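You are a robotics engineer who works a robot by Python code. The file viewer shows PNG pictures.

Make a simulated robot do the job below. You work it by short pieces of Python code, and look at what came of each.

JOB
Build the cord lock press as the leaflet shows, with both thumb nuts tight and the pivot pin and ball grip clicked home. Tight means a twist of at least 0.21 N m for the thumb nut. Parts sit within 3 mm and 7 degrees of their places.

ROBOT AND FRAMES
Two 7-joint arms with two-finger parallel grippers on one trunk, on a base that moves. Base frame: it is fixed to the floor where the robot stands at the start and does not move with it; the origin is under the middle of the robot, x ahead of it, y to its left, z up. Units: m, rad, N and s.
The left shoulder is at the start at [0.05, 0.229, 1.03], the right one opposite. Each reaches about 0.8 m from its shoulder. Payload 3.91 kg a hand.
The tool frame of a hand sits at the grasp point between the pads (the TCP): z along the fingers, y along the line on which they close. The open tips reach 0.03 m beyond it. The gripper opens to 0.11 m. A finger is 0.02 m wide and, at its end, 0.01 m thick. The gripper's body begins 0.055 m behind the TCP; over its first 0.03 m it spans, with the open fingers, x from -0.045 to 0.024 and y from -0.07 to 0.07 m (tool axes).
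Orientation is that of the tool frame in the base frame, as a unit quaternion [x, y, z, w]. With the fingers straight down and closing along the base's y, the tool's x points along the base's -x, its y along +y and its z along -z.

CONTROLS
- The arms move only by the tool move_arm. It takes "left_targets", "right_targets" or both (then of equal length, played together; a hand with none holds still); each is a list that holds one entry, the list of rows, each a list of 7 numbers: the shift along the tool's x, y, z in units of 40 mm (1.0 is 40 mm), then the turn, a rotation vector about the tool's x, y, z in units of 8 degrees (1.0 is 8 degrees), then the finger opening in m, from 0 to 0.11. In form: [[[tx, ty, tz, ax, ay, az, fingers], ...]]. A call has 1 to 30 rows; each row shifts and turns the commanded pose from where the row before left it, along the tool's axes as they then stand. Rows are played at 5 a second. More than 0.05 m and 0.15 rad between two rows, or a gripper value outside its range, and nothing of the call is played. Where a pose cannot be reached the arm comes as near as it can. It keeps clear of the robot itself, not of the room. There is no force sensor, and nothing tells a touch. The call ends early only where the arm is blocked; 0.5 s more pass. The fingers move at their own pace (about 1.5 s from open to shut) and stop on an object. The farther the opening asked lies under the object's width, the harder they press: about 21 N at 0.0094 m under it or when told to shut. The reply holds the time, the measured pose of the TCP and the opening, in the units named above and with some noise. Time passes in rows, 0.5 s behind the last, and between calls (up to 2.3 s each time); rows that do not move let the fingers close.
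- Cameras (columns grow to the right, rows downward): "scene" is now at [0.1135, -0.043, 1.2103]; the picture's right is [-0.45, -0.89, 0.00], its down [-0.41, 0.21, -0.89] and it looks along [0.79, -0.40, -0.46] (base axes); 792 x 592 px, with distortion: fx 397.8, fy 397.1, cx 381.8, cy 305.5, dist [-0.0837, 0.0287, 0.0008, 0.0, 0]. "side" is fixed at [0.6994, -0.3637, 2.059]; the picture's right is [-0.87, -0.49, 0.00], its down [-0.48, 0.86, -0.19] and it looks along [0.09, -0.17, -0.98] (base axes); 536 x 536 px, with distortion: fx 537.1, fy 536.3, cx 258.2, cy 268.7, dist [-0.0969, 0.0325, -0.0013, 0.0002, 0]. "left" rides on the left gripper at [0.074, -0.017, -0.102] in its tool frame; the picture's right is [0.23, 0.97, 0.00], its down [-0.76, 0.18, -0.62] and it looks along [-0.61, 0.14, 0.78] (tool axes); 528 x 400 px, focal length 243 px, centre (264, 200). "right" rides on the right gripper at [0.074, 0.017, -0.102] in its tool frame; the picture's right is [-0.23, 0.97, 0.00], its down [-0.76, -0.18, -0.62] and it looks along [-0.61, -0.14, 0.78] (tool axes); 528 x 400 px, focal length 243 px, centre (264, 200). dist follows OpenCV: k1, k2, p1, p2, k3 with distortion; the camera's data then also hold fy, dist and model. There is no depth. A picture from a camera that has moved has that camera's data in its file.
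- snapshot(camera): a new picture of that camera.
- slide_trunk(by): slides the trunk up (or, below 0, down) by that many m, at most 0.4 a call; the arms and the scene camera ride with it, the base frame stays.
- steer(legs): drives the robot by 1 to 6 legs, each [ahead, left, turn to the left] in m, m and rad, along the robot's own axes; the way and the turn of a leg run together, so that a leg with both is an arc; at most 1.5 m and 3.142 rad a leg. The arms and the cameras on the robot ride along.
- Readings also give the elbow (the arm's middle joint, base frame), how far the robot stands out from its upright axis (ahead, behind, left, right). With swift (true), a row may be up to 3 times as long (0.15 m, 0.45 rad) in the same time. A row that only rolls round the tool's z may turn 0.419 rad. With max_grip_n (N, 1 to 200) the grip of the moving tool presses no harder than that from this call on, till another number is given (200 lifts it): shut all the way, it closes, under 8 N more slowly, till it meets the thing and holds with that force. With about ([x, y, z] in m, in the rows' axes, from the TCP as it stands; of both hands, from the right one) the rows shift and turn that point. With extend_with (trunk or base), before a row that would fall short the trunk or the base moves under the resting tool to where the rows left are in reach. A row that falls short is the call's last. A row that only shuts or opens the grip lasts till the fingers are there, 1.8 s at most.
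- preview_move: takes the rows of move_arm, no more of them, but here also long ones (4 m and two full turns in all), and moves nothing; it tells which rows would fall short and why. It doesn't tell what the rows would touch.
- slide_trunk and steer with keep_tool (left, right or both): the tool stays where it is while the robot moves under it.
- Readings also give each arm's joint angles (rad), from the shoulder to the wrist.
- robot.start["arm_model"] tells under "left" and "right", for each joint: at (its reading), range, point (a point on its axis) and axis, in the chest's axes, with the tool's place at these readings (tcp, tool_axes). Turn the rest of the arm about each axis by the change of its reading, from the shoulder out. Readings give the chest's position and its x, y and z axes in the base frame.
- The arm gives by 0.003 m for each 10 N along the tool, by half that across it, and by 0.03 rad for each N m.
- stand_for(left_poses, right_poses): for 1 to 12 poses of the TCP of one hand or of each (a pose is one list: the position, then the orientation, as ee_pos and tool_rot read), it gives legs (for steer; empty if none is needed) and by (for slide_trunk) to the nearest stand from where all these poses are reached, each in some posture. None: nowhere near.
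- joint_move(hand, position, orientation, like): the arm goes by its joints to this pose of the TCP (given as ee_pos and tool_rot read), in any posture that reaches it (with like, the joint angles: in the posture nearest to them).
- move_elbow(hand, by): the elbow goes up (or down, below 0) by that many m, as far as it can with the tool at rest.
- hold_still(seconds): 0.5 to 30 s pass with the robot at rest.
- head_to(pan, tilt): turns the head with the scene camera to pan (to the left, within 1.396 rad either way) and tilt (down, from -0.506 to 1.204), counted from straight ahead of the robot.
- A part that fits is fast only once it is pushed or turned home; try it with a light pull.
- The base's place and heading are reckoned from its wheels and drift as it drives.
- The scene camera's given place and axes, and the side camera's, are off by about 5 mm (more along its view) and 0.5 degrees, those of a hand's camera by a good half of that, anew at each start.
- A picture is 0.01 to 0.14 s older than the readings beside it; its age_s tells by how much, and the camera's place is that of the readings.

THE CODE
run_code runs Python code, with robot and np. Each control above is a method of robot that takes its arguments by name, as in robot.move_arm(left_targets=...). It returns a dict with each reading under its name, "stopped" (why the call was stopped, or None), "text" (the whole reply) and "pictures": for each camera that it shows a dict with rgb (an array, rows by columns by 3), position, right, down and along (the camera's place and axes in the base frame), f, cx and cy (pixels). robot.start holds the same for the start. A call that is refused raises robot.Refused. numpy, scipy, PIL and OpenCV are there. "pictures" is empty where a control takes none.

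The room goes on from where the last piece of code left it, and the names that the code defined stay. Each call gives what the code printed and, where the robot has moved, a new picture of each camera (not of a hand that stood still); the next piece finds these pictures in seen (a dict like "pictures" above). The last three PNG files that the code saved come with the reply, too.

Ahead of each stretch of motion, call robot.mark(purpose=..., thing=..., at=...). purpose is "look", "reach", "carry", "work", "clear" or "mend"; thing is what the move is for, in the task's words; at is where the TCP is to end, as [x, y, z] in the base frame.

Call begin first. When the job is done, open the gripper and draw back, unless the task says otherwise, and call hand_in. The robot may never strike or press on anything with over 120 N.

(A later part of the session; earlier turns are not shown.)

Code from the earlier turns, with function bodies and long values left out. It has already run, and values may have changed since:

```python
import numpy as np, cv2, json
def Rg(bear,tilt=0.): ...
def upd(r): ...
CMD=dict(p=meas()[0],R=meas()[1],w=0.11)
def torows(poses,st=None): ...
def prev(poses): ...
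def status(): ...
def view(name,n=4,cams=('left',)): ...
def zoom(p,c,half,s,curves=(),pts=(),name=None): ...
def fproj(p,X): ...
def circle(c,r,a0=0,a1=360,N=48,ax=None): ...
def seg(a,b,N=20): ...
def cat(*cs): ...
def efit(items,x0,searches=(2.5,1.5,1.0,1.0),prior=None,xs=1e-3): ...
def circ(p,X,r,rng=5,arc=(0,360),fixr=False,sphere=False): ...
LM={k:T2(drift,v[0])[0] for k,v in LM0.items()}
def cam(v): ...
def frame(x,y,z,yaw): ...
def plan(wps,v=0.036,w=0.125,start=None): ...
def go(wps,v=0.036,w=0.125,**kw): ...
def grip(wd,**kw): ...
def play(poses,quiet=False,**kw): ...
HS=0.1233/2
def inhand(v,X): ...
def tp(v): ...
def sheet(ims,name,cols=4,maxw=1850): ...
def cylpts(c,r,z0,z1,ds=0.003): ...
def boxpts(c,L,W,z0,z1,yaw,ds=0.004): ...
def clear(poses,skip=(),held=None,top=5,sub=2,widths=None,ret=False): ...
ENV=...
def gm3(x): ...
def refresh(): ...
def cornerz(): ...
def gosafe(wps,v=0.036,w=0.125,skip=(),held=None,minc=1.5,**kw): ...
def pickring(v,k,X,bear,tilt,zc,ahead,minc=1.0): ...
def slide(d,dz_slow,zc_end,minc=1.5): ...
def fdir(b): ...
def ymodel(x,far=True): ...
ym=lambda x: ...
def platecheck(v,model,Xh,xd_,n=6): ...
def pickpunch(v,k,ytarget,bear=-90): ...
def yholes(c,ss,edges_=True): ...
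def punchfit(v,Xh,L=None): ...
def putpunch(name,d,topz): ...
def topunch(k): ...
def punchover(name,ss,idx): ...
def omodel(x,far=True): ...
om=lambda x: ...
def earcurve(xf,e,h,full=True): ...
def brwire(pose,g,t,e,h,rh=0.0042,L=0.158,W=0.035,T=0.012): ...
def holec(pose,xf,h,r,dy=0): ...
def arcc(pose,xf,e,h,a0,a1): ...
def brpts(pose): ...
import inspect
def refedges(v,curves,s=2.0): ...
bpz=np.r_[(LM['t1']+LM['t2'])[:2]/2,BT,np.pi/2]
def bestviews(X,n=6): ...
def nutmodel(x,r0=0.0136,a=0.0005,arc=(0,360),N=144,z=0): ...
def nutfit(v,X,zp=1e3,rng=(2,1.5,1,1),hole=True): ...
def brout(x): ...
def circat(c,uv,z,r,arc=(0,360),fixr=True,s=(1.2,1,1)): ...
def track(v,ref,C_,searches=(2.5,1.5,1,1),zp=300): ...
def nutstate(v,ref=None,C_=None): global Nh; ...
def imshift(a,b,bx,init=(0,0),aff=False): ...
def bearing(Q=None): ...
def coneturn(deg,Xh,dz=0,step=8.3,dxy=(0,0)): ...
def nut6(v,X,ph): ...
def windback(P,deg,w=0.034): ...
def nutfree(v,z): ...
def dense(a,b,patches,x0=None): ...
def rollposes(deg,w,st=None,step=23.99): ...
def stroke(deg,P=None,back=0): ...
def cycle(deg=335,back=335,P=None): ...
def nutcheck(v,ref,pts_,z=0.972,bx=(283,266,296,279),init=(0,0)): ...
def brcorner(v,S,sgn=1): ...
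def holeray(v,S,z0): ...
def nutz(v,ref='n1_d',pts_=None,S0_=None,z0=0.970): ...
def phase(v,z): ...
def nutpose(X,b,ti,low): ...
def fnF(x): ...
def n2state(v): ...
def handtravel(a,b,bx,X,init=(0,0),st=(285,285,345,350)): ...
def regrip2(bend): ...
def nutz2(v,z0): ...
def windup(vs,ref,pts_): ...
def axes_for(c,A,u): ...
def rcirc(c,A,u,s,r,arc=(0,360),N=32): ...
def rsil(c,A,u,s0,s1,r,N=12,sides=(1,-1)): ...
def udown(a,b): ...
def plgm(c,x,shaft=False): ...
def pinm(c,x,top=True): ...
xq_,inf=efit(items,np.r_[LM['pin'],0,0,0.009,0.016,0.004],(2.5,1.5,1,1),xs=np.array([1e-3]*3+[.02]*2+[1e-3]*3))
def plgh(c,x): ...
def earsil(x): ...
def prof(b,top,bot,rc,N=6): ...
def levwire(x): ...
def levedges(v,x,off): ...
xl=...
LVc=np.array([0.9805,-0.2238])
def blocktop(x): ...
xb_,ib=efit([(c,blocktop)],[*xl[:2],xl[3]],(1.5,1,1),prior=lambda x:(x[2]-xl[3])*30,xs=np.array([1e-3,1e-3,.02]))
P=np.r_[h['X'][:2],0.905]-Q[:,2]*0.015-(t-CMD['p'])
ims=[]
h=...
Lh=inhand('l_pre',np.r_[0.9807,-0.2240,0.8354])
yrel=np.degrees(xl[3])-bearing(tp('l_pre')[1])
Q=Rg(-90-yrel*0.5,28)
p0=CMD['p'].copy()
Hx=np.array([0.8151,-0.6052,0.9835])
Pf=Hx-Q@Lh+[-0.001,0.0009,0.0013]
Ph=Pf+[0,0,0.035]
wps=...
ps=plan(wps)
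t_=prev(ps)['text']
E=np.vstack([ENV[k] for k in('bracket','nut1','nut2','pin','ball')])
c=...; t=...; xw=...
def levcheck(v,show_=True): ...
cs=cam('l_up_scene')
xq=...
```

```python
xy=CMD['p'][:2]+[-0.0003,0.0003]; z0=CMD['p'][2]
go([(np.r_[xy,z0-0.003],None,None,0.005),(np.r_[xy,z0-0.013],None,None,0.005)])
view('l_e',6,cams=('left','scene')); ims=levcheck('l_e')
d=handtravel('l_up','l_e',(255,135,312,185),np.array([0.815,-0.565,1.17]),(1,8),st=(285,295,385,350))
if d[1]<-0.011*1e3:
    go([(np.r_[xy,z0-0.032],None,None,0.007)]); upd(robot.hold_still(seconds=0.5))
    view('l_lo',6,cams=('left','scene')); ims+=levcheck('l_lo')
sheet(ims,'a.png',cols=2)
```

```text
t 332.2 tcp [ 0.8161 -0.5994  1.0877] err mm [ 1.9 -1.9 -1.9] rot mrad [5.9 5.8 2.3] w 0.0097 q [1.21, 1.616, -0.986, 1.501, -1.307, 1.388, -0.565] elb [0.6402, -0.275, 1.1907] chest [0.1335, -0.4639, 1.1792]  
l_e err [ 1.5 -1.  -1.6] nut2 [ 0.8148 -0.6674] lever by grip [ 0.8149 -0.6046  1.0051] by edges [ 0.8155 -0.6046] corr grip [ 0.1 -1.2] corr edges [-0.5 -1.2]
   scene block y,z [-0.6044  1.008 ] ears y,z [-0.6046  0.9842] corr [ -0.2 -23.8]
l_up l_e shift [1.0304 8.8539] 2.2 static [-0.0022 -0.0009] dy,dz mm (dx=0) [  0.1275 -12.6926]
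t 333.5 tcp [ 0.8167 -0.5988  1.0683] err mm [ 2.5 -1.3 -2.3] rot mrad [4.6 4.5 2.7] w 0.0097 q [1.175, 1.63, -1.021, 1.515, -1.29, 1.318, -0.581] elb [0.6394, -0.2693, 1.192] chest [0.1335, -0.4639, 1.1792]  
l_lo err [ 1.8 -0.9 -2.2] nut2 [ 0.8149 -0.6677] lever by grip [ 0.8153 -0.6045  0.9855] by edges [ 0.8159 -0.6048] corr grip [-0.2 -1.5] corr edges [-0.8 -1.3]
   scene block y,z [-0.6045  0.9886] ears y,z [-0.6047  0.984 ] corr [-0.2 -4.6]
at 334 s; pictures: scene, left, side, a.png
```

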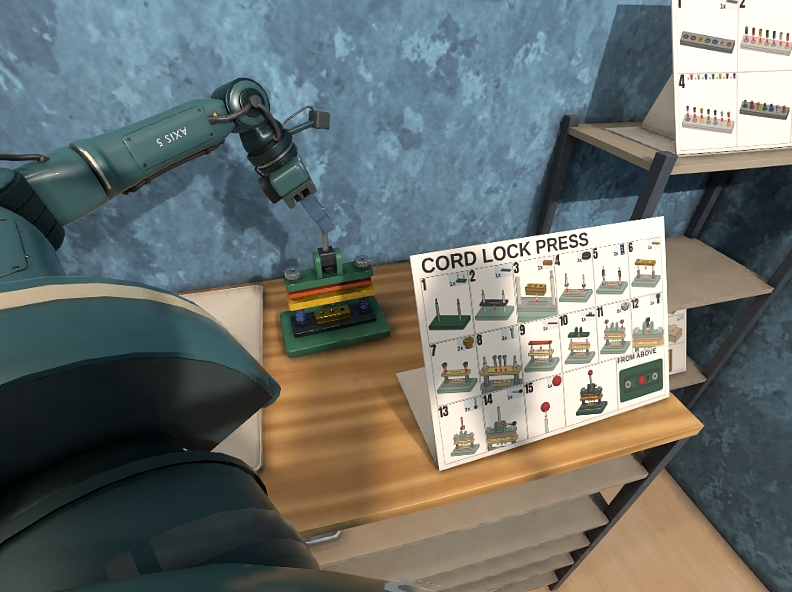

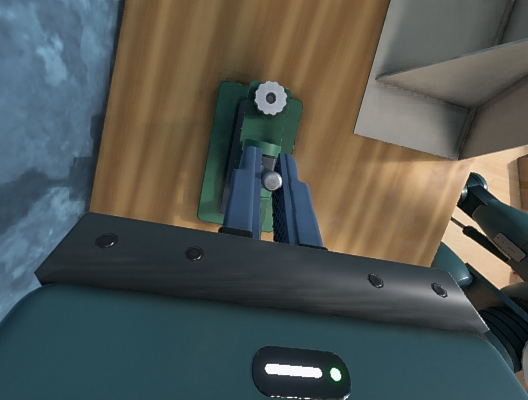

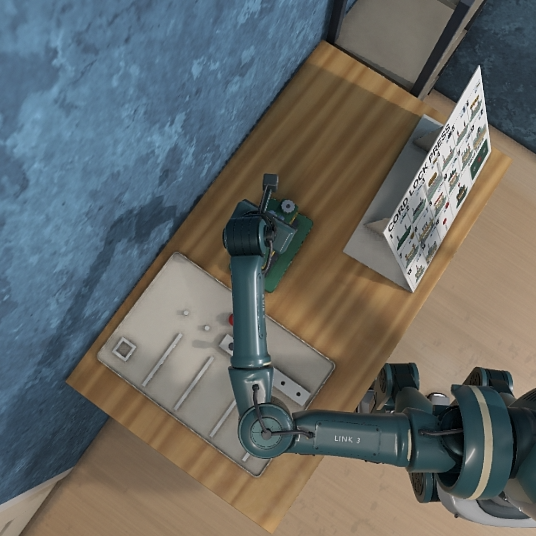

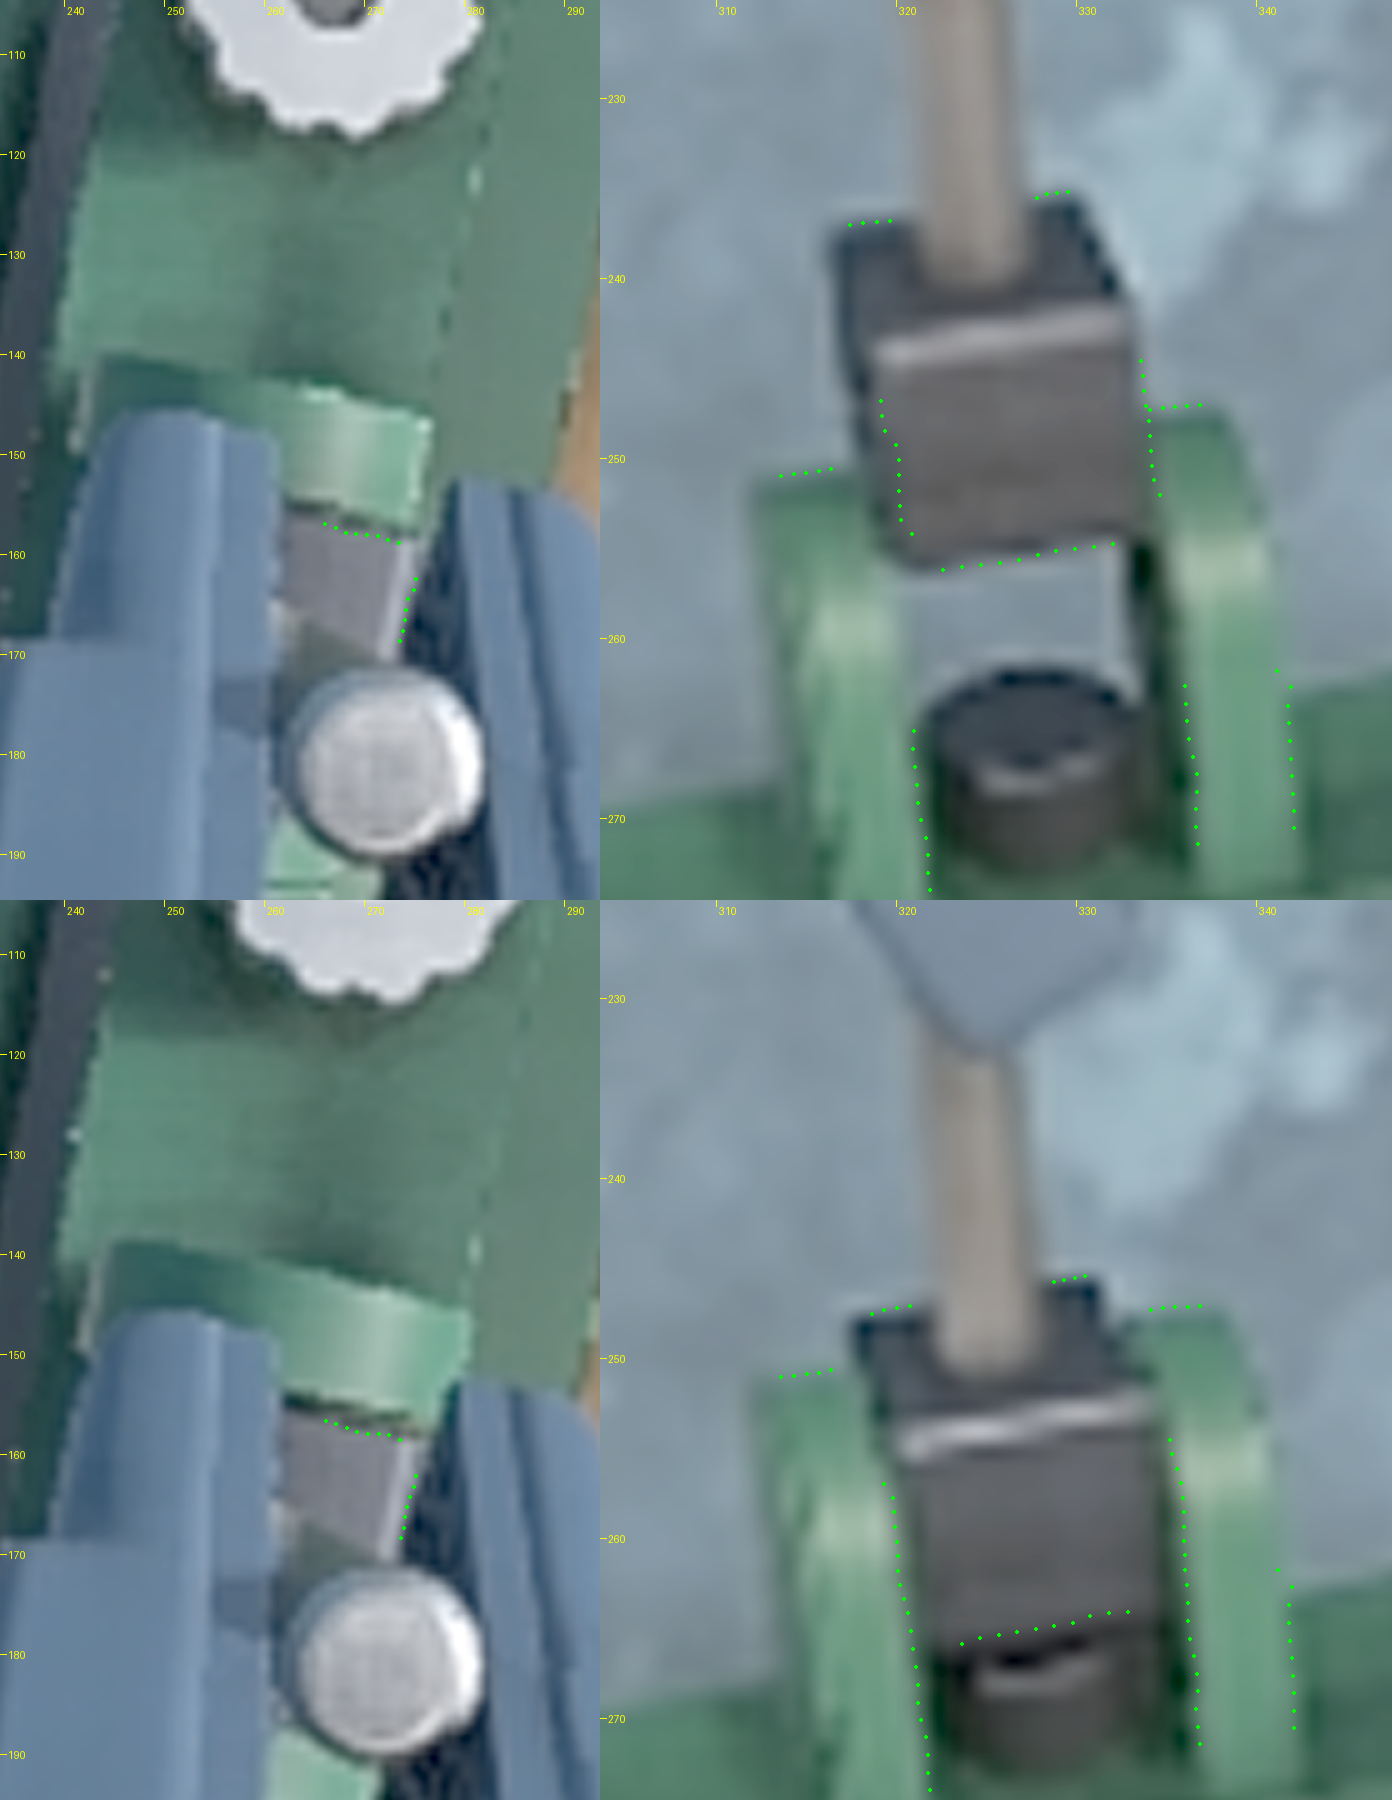

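```python
xy=CMD['p'][:2]+[-0.0004,-0.0002]; z1=CMD['p'][2]-0.0055
go([(np.r_[xy,z1],None,None,0.003)]); upd(robot.hold_still(seconds=0.5))
view('l_s',6,cams=('left','scene')); ims=levcheck('l_s')
d=handtravel('l_lo','l_s',(258,158,314,205),np.array([0.815,-0.565,1.135]),(0,3),st=(285,310,385,350))
print('yellow',imshift('l_up_scene','l_s_scene',(295,296,365,304)),'base',imshift('l_up_scene','l_s_scene',(285,330,385,350)),'plunger',imshift('l_up_scene','l_s_scene',(323,269,334,275)))
sheet(ims,'a.png',cols=2)
```

```text
t 335.0 tcp [ 0.8164 -0.5988  1.0641] err mm [ 2.6 -1.1 -1. ] rot mrad [ 4.6  3.8 -0.1] w 0.0097 q [1.166, 1.637, -1.03, 1.524, -1.286, 1.3, -0.583] elb [0.6382, -0.2695, 1.1922] chest [0.1335, -0.4638, 1.1793]  
l_s err [ 1.5 -0.2 -1.4] nut2 [ 0.8152 -0.6671] lever by grip [ 0.8146 -0.604   0.9809] by edges [ 0.8152 -0.6042] corr grip [ 0.8 -1.4] corr edges [ 0.2 -1.2]
   scene block y,z [-0.6046  0.9833] ears y,z [-0.6046  0.9841] corr [-0.   0.8]
l_lo l_s shift [0.3583 3.5338] 1.8 static [0.0209 0.0209] dy,dz mm (dx=0) [ 0.1725 -5.3481]
yellow (array([0.0022, 0.0088]), np.float64(0.6779899590364344)) base (array([ 0.0017, -0.0012]), np.float64(0.35007558874289657)) plunger (array([ 0.011 , -0.0411]), np.float64(1.058201446085965))
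at 336 s; pictures: scene, left, side, a.png
```

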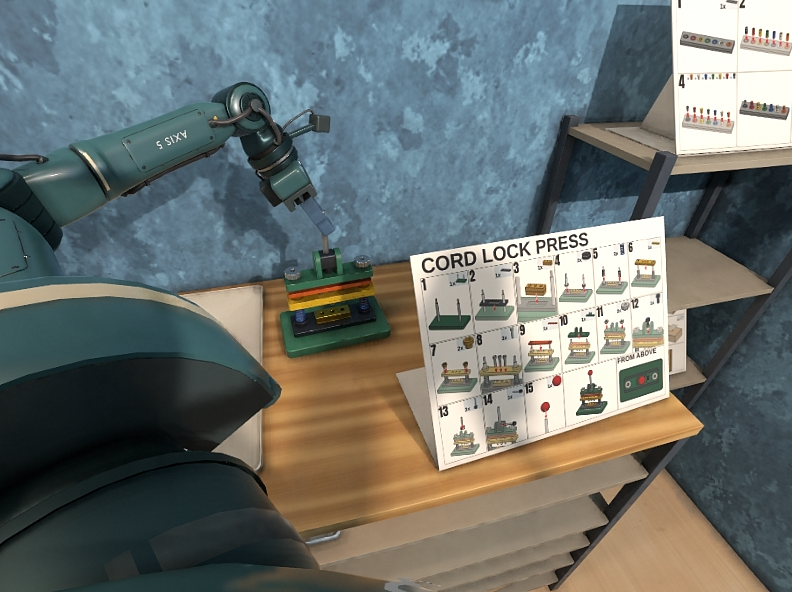

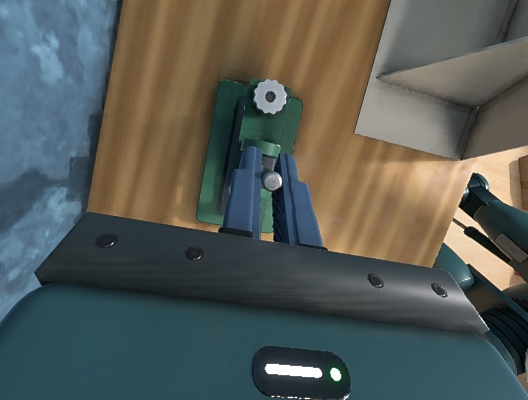

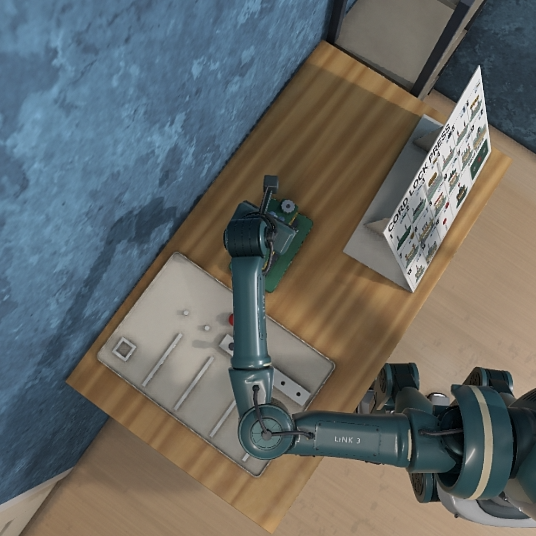

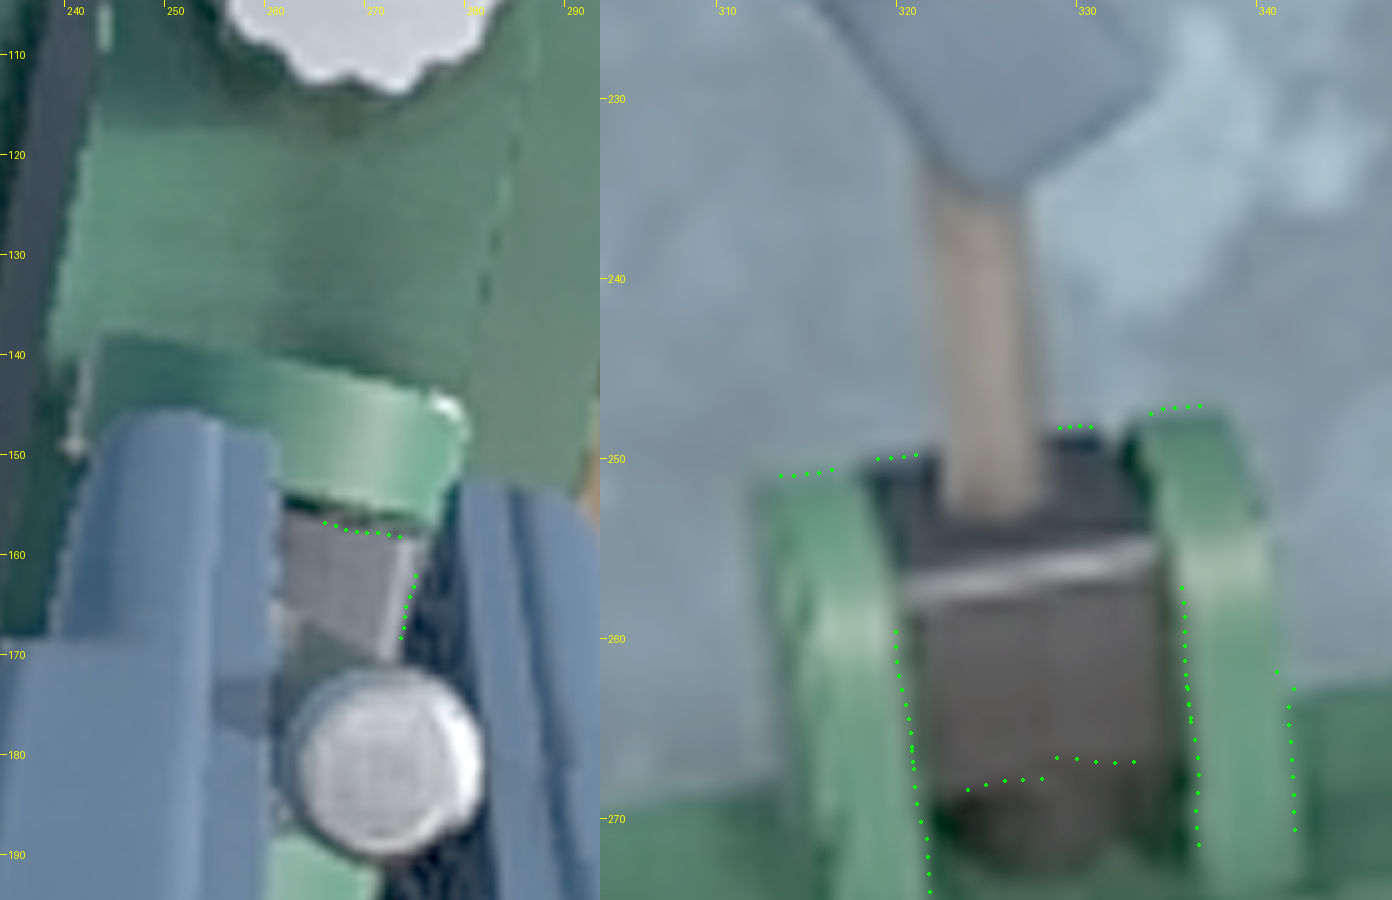

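```python
status()
v=view('l_t',3)
print(levcheck('l_t'))
import inspect
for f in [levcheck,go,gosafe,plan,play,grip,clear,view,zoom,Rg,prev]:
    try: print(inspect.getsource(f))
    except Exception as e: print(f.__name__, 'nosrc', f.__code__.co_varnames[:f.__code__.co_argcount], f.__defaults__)
print(list(ENV.keys()))
```

```text
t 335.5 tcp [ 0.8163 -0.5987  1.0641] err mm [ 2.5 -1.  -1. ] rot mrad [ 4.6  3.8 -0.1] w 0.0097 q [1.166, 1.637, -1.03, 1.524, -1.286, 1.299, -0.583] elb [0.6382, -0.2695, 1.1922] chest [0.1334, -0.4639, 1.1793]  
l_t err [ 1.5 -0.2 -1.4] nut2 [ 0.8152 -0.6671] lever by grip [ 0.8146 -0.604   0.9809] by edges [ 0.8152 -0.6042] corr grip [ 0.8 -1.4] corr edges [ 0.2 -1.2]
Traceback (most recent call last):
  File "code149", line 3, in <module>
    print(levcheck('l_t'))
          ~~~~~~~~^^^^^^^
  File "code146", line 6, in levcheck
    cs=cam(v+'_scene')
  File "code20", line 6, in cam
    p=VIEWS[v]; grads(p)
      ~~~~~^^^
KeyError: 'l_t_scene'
at 336 s; pictures: none, as the robot has not moved
```

```python
v=view('l_t',3,cams=('left','scene'))
print(levcheck('l_t'))
from PIL import Image
c=cam('l_t'); cs=cam('l_t_scene')
print(type(c), [k for k in c.keys()])
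```

```text
l_t err [ 1.5 -0.2 -1.4] nut2 [ 0.8152 -0.6671] lever by grip [ 0.8146 -0.604   0.9809] by edges [ 0.8152 -0.6042] corr grip [ 0.8 -1.4] corr edges [ 0.2 -1.2]
   scene block y,z [-0.6046  0.9834] ears y,z [-0.6046  0.9842] corr [-0.   0.8]
[<PIL.Image.Image image mode=RGB size=600x900 at 0x7F02F9BC8910>, <PIL.Image.Image image mode=RGB size=792x900 at 0x7F02F9BCAC10>]
<class 'dict'> ['position', 'right', 'down', 'along', 'f', 'cx', 'cy', 'age_s', 'rgb', 'f32', 'read', 'cmd', 'cam', 'gx', 'gy', ('bp', 'mix')]
at 336 s; pictures: none, as the robot has not moved
```

```python
ims=levcheck('l_t')
sheet(ims,'a.png',cols=2)
Image.fromarray(c['rgb']).resize((1320,1000),Image.BICUBIC).save('b.png')
Image.fromarray(cs['rgb']).resize((1584,1184),Image.BICUBIC).save('c.png')
```

```text
l_t err [ 1.5 -0.2 -1.4] nut2 [ 0.8152 -0.6671] lever by grip [ 0.8146 -0.604   0.9809] by edges [ 0.8152 -0.6042] corr grip [ 0.8 -1.4] corr edges [ 0.2 -1.2]
   scene block y,z [-0.6046  0.9834] ears y,z [-0.6046  0.9842] corr [-0.   0.8]
at 336 s; pictures: a.png, b.png, c.png
```

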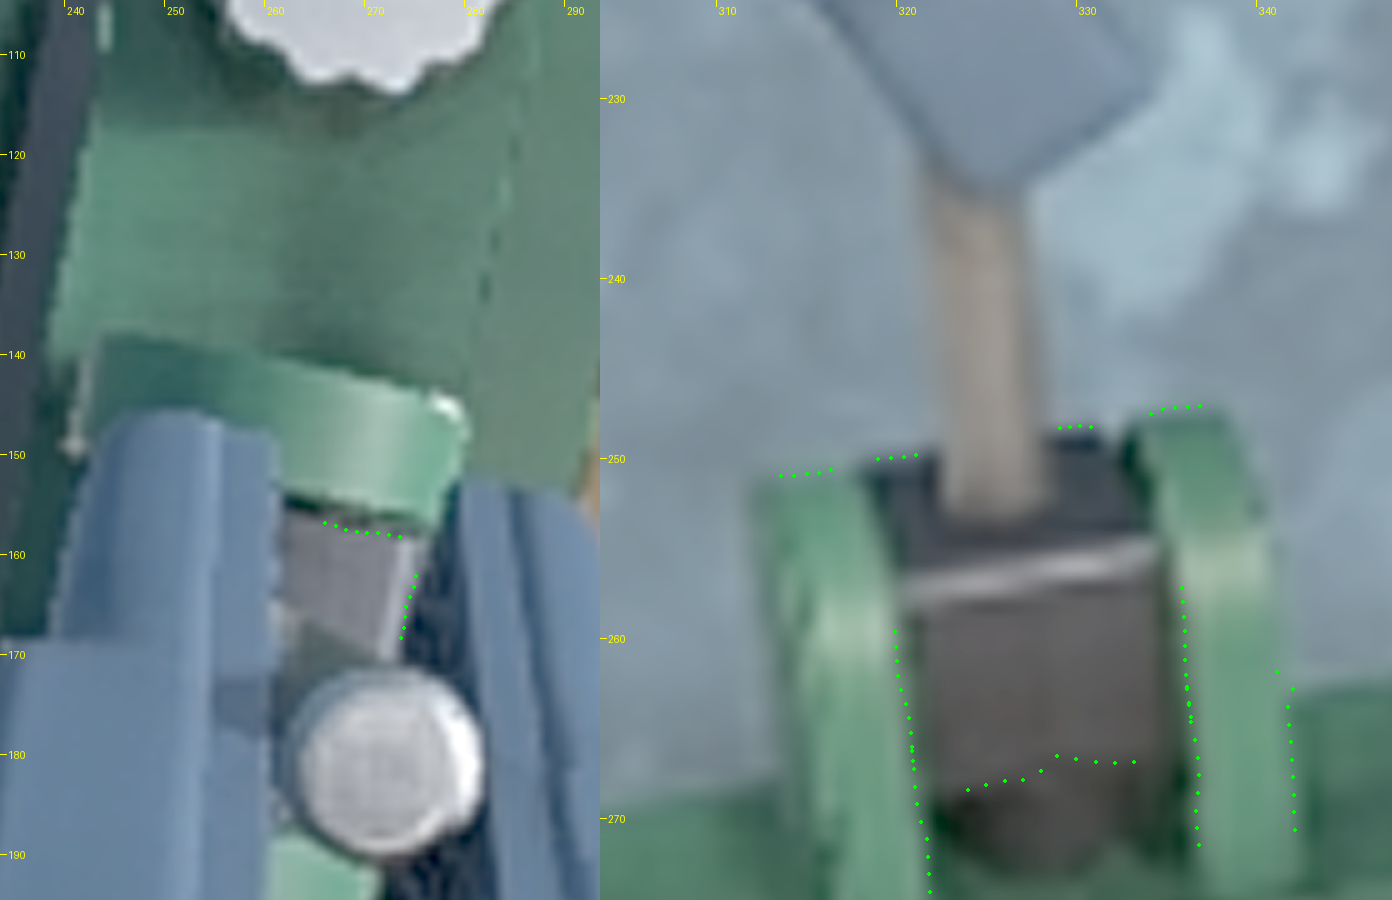

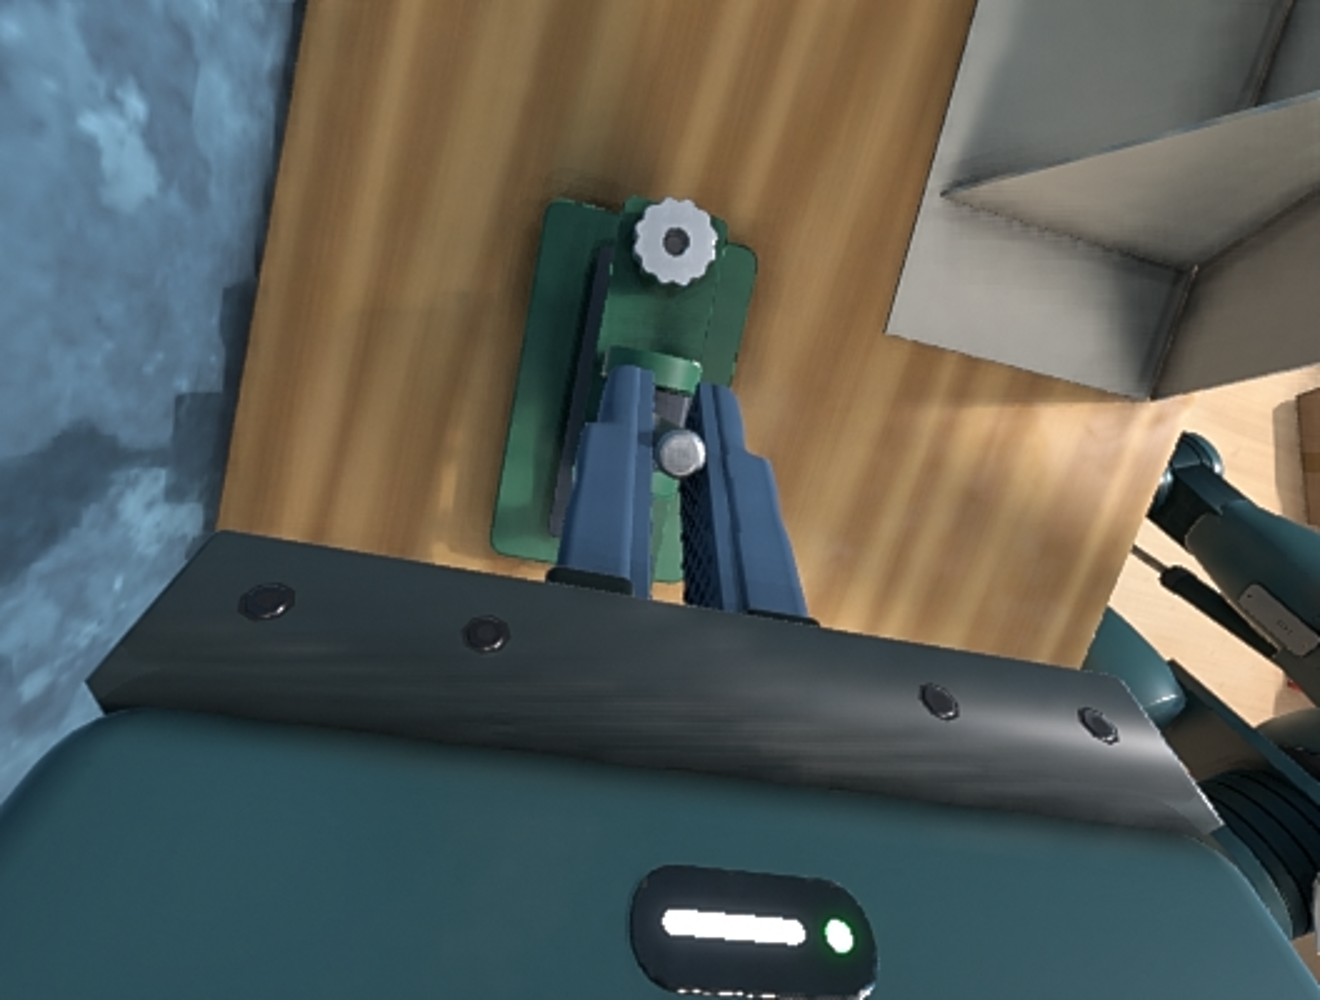

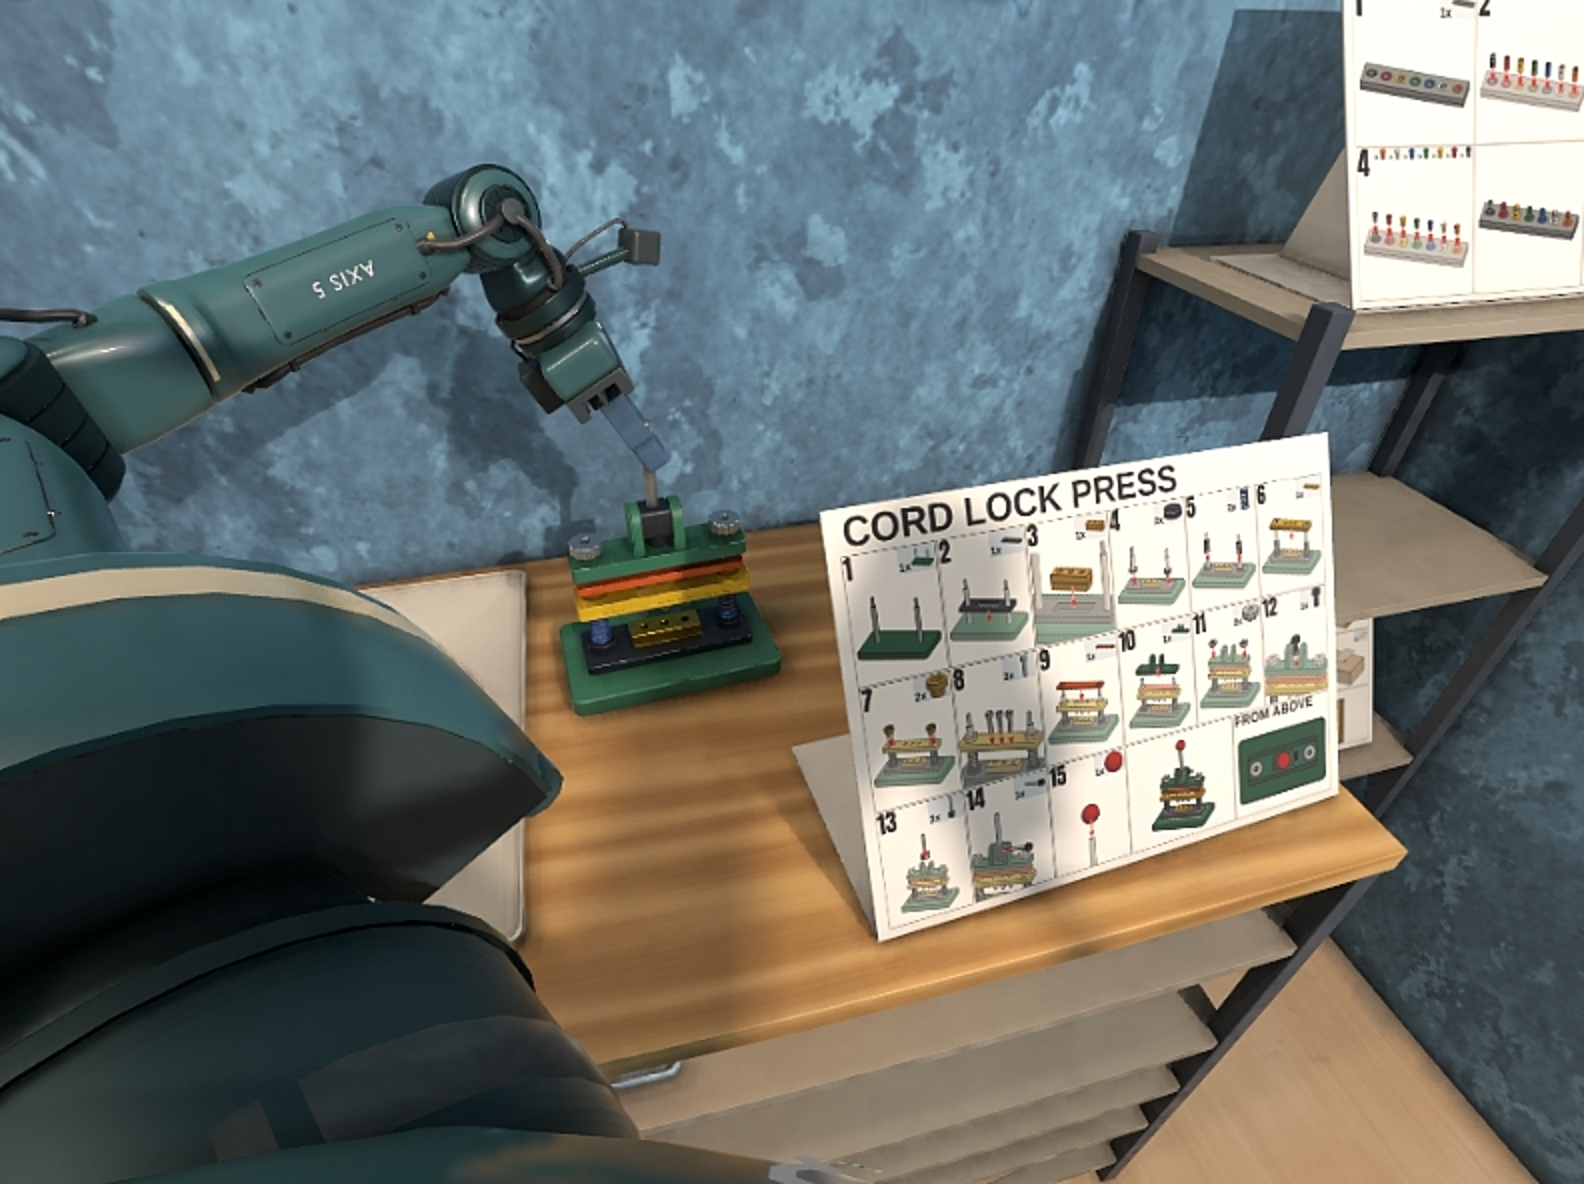

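```python
print(CMD)
p0=CMD['p'].copy() if isinstance(CMD,dict) else None
print(p0)
```

```text
{'p': array([ 0.8138, -0.5977,  1.0651]), 'R': array([[-0.0021, -1.    , -0.0011],
       [-0.8829,  0.0023, -0.4695],
       [ 0.4695, -0.    , -0.8829]]), 'w': 0.0}
[ 0.8138 -0.5977  1.0651]
at 336 s; pictures: none, as the robot has not moved
```

```python
p1=p0+np.array([0,0,-0.0006])
robot.mark(purpose='carry',thing='lever',at=[float(a) for a in p1])
go([(p1,None,None,None)])
robot.mark(purpose='clear',thing='lever',at=[float(a) for a in p1])
grip(0.034)
status()
upd(robot.hold_still(seconds=0.5))
view('l_r',3,cams=('left','scene'))
ims=levcheck('l_r')
sheet(ims,'a.png',cols=2)
```

```text
t 335.9 tcp [ 0.8163 -0.5987  1.064 ] err mm [ 2.5 -1.  -0.5] rot mrad [1.5 4.1 1.3] w 0.0097 q [1.164, 1.637, -1.031, 1.524, -1.285, 1.299, -0.583] elb [0.6397, -0.2713, 1.1904] chest [0.1333, -0.4638, 1.1793]  
t 336.7 tcp [ 0.8153 -0.5994  1.0615] err mm [ 1.5 -1.7 -3. ] rot mrad [ 4.6  3.1 -2.8] w 0.0333 q [1.162, 1.637, -1.031, 1.524, -1.285, 1.295, -0.59] elb [0.6398, -0.2707, 1.191] chest [0.1334, -0.4639, 1.1792]  
t 336.7 tcp [ 0.8153 -0.5994  1.0615] err mm [ 1.5 -1.7 -3. ] rot mrad [ 4.6  3.1 -2.8] w 0.0333 q [1.162, 1.637, -1.031, 1.524, -1.285, 1.295, -0.59] elb [0.6398, -0.2707, 1.191] chest [0.1334, -0.4639, 1.1792]  
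l_r err [ 1.2 -1.1 -2. ] nut2 [ 0.8153 -0.6676] lever by grip [ 0.8145 -0.6052  0.9797] by edges [ 0.815  -0.6044] corr grip [ 1.  -0.8] corr edges [ 0.5 -1.5]
   scene block y,z [-0.6046  0.9832] ears y,z [-0.6047  0.984 ] corr [-0.1  0.8]
at 337 s; pictures: scene, left, side, a.png
```

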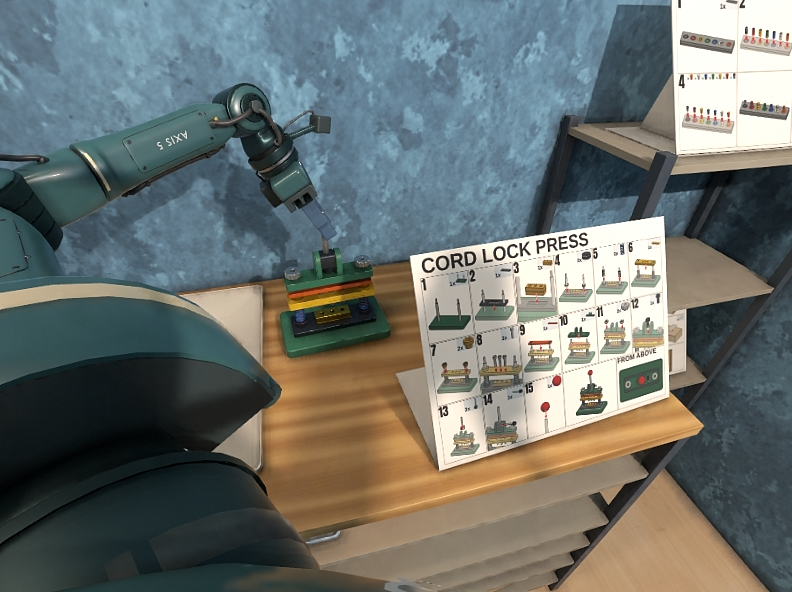

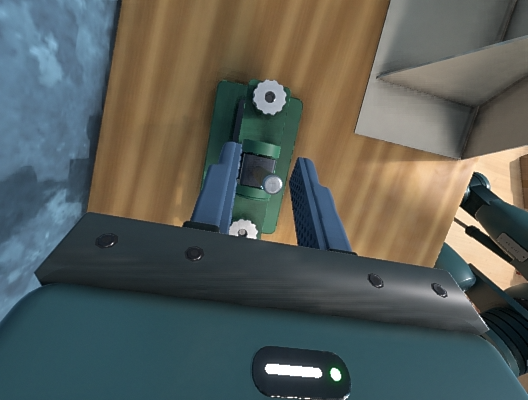

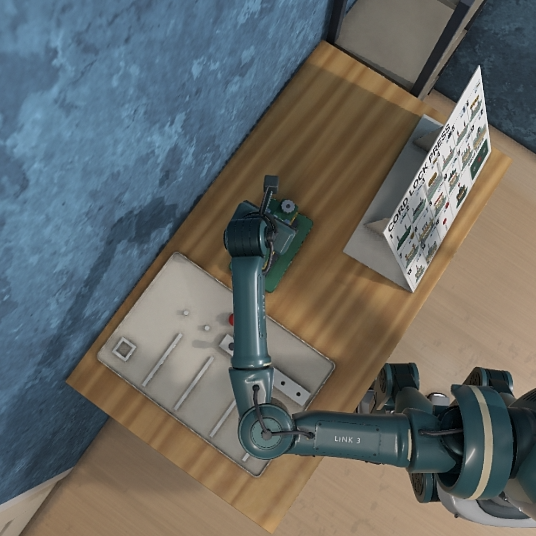

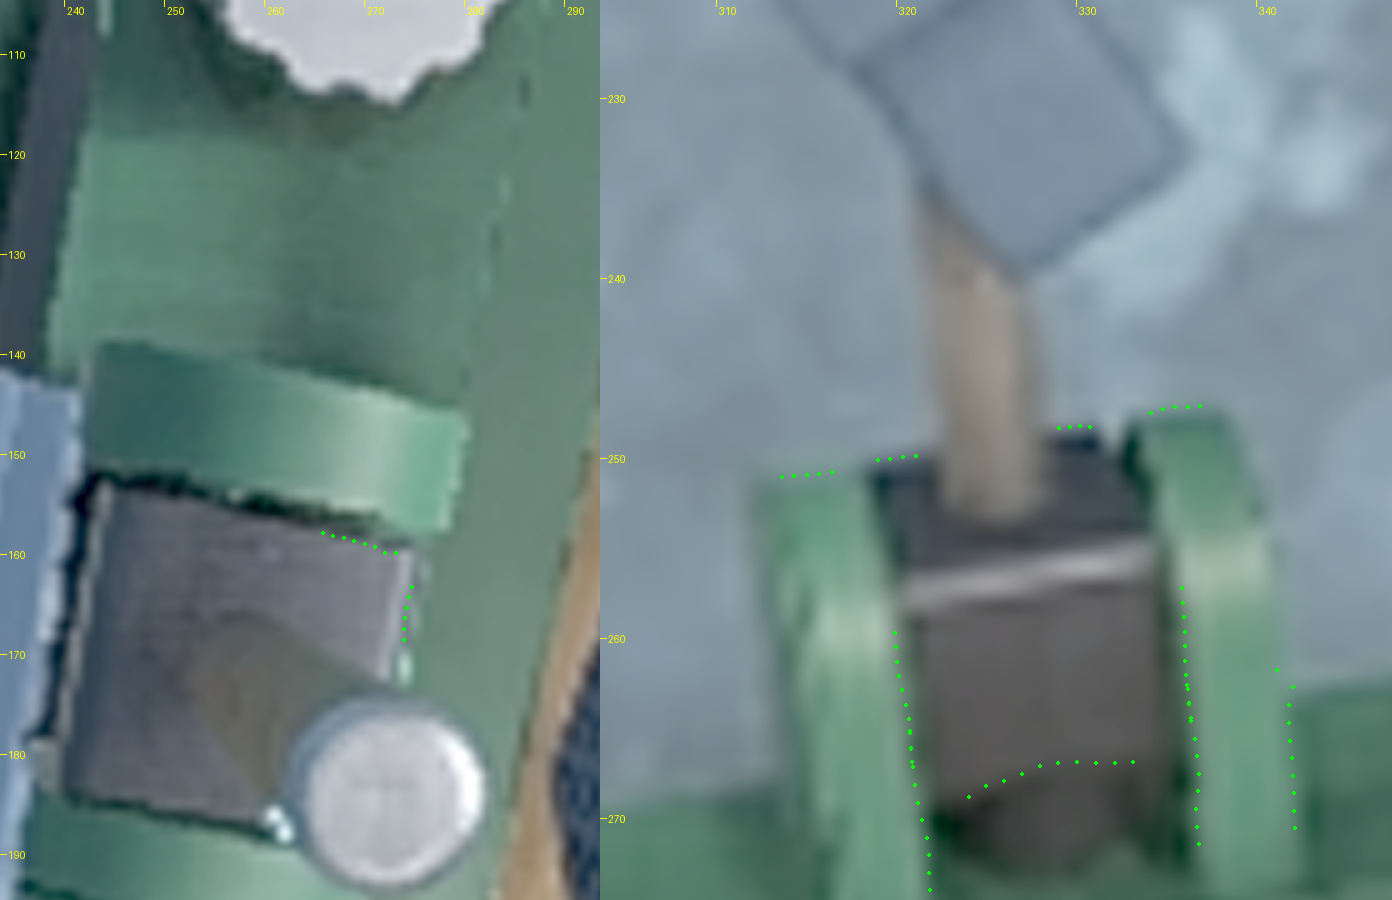

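```python
c=cam('l_r')
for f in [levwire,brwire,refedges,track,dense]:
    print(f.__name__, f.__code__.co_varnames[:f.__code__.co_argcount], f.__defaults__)
print(bpz, Lh)
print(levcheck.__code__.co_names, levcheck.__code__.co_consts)
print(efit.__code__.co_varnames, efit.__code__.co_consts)
```

```text
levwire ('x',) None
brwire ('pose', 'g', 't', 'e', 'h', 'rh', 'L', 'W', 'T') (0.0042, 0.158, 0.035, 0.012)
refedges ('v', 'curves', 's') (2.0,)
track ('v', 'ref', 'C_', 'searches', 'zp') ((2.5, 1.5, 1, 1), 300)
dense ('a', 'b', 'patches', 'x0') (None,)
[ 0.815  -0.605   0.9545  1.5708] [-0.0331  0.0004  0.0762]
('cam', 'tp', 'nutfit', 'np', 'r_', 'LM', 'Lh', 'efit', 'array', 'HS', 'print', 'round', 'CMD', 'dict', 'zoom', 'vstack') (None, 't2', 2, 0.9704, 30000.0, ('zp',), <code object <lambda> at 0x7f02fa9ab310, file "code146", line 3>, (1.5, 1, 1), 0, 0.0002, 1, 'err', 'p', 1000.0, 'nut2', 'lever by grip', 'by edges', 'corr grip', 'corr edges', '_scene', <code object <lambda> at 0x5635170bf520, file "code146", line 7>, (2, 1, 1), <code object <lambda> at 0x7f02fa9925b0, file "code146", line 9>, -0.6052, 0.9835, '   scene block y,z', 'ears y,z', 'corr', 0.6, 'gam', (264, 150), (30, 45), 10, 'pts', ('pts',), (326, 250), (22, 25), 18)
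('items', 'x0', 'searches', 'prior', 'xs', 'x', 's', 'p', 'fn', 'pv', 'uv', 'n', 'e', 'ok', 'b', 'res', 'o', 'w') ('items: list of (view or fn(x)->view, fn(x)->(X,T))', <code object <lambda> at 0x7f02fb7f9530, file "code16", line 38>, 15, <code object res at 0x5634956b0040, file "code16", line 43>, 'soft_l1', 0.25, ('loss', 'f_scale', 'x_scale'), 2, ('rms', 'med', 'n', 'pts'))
at 337 s; pictures: none, as the robot has not moved
```

```python
s_=seg([0,0,0],[1,0,0],3); print(type(s_), s_)
c_=circle(np.zeros(3),1.0,0,90,3); print(c_)
lw=levwire(np.array([0.8151,-0.6052,0.9835,0,0,0,0.013,0.0122,0.013,0.07])) if False else None
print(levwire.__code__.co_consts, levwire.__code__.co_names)
print(HS)
```

```text
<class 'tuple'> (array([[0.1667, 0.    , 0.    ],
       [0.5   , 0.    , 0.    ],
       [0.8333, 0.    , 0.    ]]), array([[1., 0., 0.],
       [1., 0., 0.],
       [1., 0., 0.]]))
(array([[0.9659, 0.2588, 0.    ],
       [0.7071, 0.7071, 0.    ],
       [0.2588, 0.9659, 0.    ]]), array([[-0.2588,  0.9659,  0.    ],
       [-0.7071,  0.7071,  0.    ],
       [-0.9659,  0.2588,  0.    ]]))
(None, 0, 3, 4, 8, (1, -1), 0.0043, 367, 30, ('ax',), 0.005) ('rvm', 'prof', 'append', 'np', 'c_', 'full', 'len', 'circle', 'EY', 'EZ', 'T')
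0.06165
at 337 s; pictures: none, as the robot has not moved
```

```python
c=cam('l_r')
def blk(x):
    cx,cy,yaw,a,b=x[:5]; z=0.9832+0.013
    Rz=np.array([[np.cos(yaw),-np.sin(yaw),0],[np.sin(yaw),np.cos(yaw),0],[0,0,1]])
    P=lambda u,v_: np.array([cx,cy,z])+Rz@np.array([u,v_,0])
    return cat(seg(P(-a*.8,-b),P(a*.8,-b),12),seg(P(a,-b*.8),P(a,b*.8),12),seg(P(-a,-b*.8),P(-a,b*.1),8),seg(P(a*.8,b),P(0,b),6))
def earsil(x):
    cx,cy,r,yaw=x[:4]
    out=[]
    u=np.array([-np.sin(yaw),np.cos(yaw),0])
    A=np.array([cx,cy,0.984])
    out.append(rsil(c,A,u,-0.0215,-0.0145,r,8))
    out.append(rcirc(c,A,u,-0.0225,r,(0,360),60))
    X,T=cat(*out)
    k=X[:,2]>0.984+0.0005
    return X,T
X,T=earsil([0.8151,-0.6052,0.0155,0]); 
Xb,Tb=blk([0.8151,-0.6046,0,0.013,0.0122])
im=zoom(c,(259,168),(35,45),12,pts=np.vstack([fproj(c,X),fproj(c,Xb)]))
im.save('a.png')
```

```text
at 337 s; pictures: a.png
```

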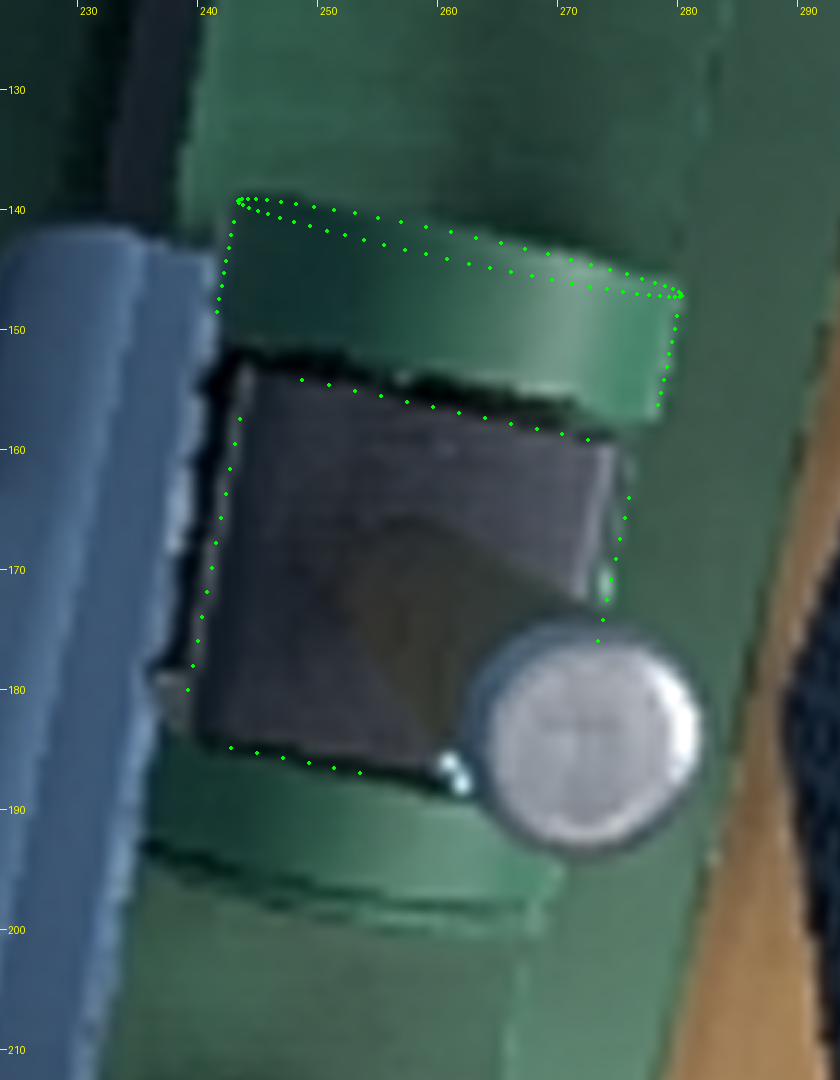

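```python
from scipy.spatial.transform import Rotation as Rot
print(type(ENV['pin']), np.array(ENV['pin']).shape if not isinstance(ENV['pin'],tuple) else len(ENV['pin']))
for k in ['pin','ball','rack','rim','rails','peg1','peg2','plg']:
    P=np.array(ENV[k]); print(k,P.min(0),P.max(0))
print(xq_)
R_=Rg(-90,28); print(type(R_))
ps=plan([(CMD['p']+np.array([0,0,0.05]),Rg(-90,40),0.03,None)]); print(len(ps), ps[0])
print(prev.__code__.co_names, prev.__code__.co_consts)
print(torows(ps))
```

```text
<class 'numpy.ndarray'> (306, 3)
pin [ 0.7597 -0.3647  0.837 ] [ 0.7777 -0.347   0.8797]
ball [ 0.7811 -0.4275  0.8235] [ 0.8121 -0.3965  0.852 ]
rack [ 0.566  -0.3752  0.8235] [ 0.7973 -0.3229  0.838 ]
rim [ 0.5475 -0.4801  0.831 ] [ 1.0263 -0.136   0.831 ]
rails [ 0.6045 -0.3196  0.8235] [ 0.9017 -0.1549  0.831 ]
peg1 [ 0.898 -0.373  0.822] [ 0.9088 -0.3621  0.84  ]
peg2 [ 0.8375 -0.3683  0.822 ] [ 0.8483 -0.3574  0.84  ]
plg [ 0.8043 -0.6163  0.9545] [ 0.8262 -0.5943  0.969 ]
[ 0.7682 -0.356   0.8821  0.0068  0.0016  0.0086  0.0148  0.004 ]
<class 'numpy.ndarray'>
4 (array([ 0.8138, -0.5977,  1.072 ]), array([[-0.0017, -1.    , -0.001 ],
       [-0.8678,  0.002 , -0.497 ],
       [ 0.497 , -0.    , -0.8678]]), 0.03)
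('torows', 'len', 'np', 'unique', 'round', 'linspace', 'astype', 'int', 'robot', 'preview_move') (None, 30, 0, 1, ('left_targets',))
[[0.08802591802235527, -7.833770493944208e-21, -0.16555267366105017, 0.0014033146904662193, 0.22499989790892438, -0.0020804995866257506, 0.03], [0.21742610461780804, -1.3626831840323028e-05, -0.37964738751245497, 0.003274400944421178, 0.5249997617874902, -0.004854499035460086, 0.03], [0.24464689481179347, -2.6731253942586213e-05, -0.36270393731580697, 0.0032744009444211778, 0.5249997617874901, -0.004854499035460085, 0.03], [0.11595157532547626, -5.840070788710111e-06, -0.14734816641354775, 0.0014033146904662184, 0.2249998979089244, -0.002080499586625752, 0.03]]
at 337 s; pictures: none, as the robot has not moved
```

```python
ENV['lever']=np.vstack([cylpts(np.array([0.8153,-0.6050,0]),0.0049,0.996,1.072,0.002),boxpts(np.array([0.8153,-0.605,0]),0.026,0.0244,0.970,0.9965,0.0)])
print(ENV['lever'].min(0),ENV['lever'].max(0))
def longrows(wps,w=0.03):
    p=CMD['p'].copy(); R=CMD['R'].copy(); rows=[]
    for q,Q in wps:
        d=R.T@(np.array(q)-p)/0.04; a=Rot.from_matrix(R.T@Q).as_rotvec()/np.radians(8)
        rows.append([float(t) for t in list(d)+list(a)]+[w]); p=np.array(q); R=Q
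    return rows
PT=np.array([0.7683,-0.356,0.8815])
def pinposes(b,ti=68):
    Q=Rg(b,ti); 
    g=PT+np.array([0,0,-0.006])-Q[:,2]*0.025
    Qi=Rg(-90,ti-90)
    e=np.array([0.8151,-0.636,0.984])-Qi[:,2]*0.025
    return [(CMD['p']+np.array([0,0.03,0.06]),CMD['R']),(g+np.array([0,0,0.12]),Q),(g+np.array([0,0,0.03]),Q),(g,Q),(g+np.array([0,0,0.12]),Q),(np.array([0.79,-0.55,1.13]),Rg((b-90)/2,20)),(e+np.array([0,-0.06,0.11]),Qi),(e+np.array([0,-0.06,0]),Qi),(e,Qi)]
for b in [-90,-60,-30,0,30]:
    r=robot.preview_move(left_targets=[longrows(pinposes(b))])
    print(b, r['text'][:700]); print()
```

```text
[ 0.8023 -0.6172  0.97  ] [ 0.8283 -0.5928  1.072 ]
-90 every row is in reach

-60 left hand would fall short: row 8 (row 8: joint 1, 2 at its end (1 is at the shoulder); short by 0.025 m and 0.0 rad; another posture of the arm reaches the last pose; with extend_with the robot looks for a place from which the rows are in reach)

-30 left hand would fall short: row 8 (row 8: joint 1, 2 at its end (1 is at the shoulder); short by 0.025 m and 0.0 rad; another posture of the arm reaches the last pose; with extend_with the robot looks for a place from which the rows are in reach)

0 left hand would fall short: row 7, 8, 9 (row 7: joint 7 at its end (1 is at the shoulder); short by 0.106 m and 0.716 rad; another posture of the arm reaches the last pose; with extend_with the robot looks for a place from which the rows are in reach)

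30 left hand would fall short: row 8 (row 8: joint 1, 2 at its end (1 is at the shoulder); short by 0.032 m and 0.0 rad; another posture of the arm reaches the last pose; with extend_with the robot looks for a place from which the rows are in reach)
at 337 s; pictures: scene, side
```

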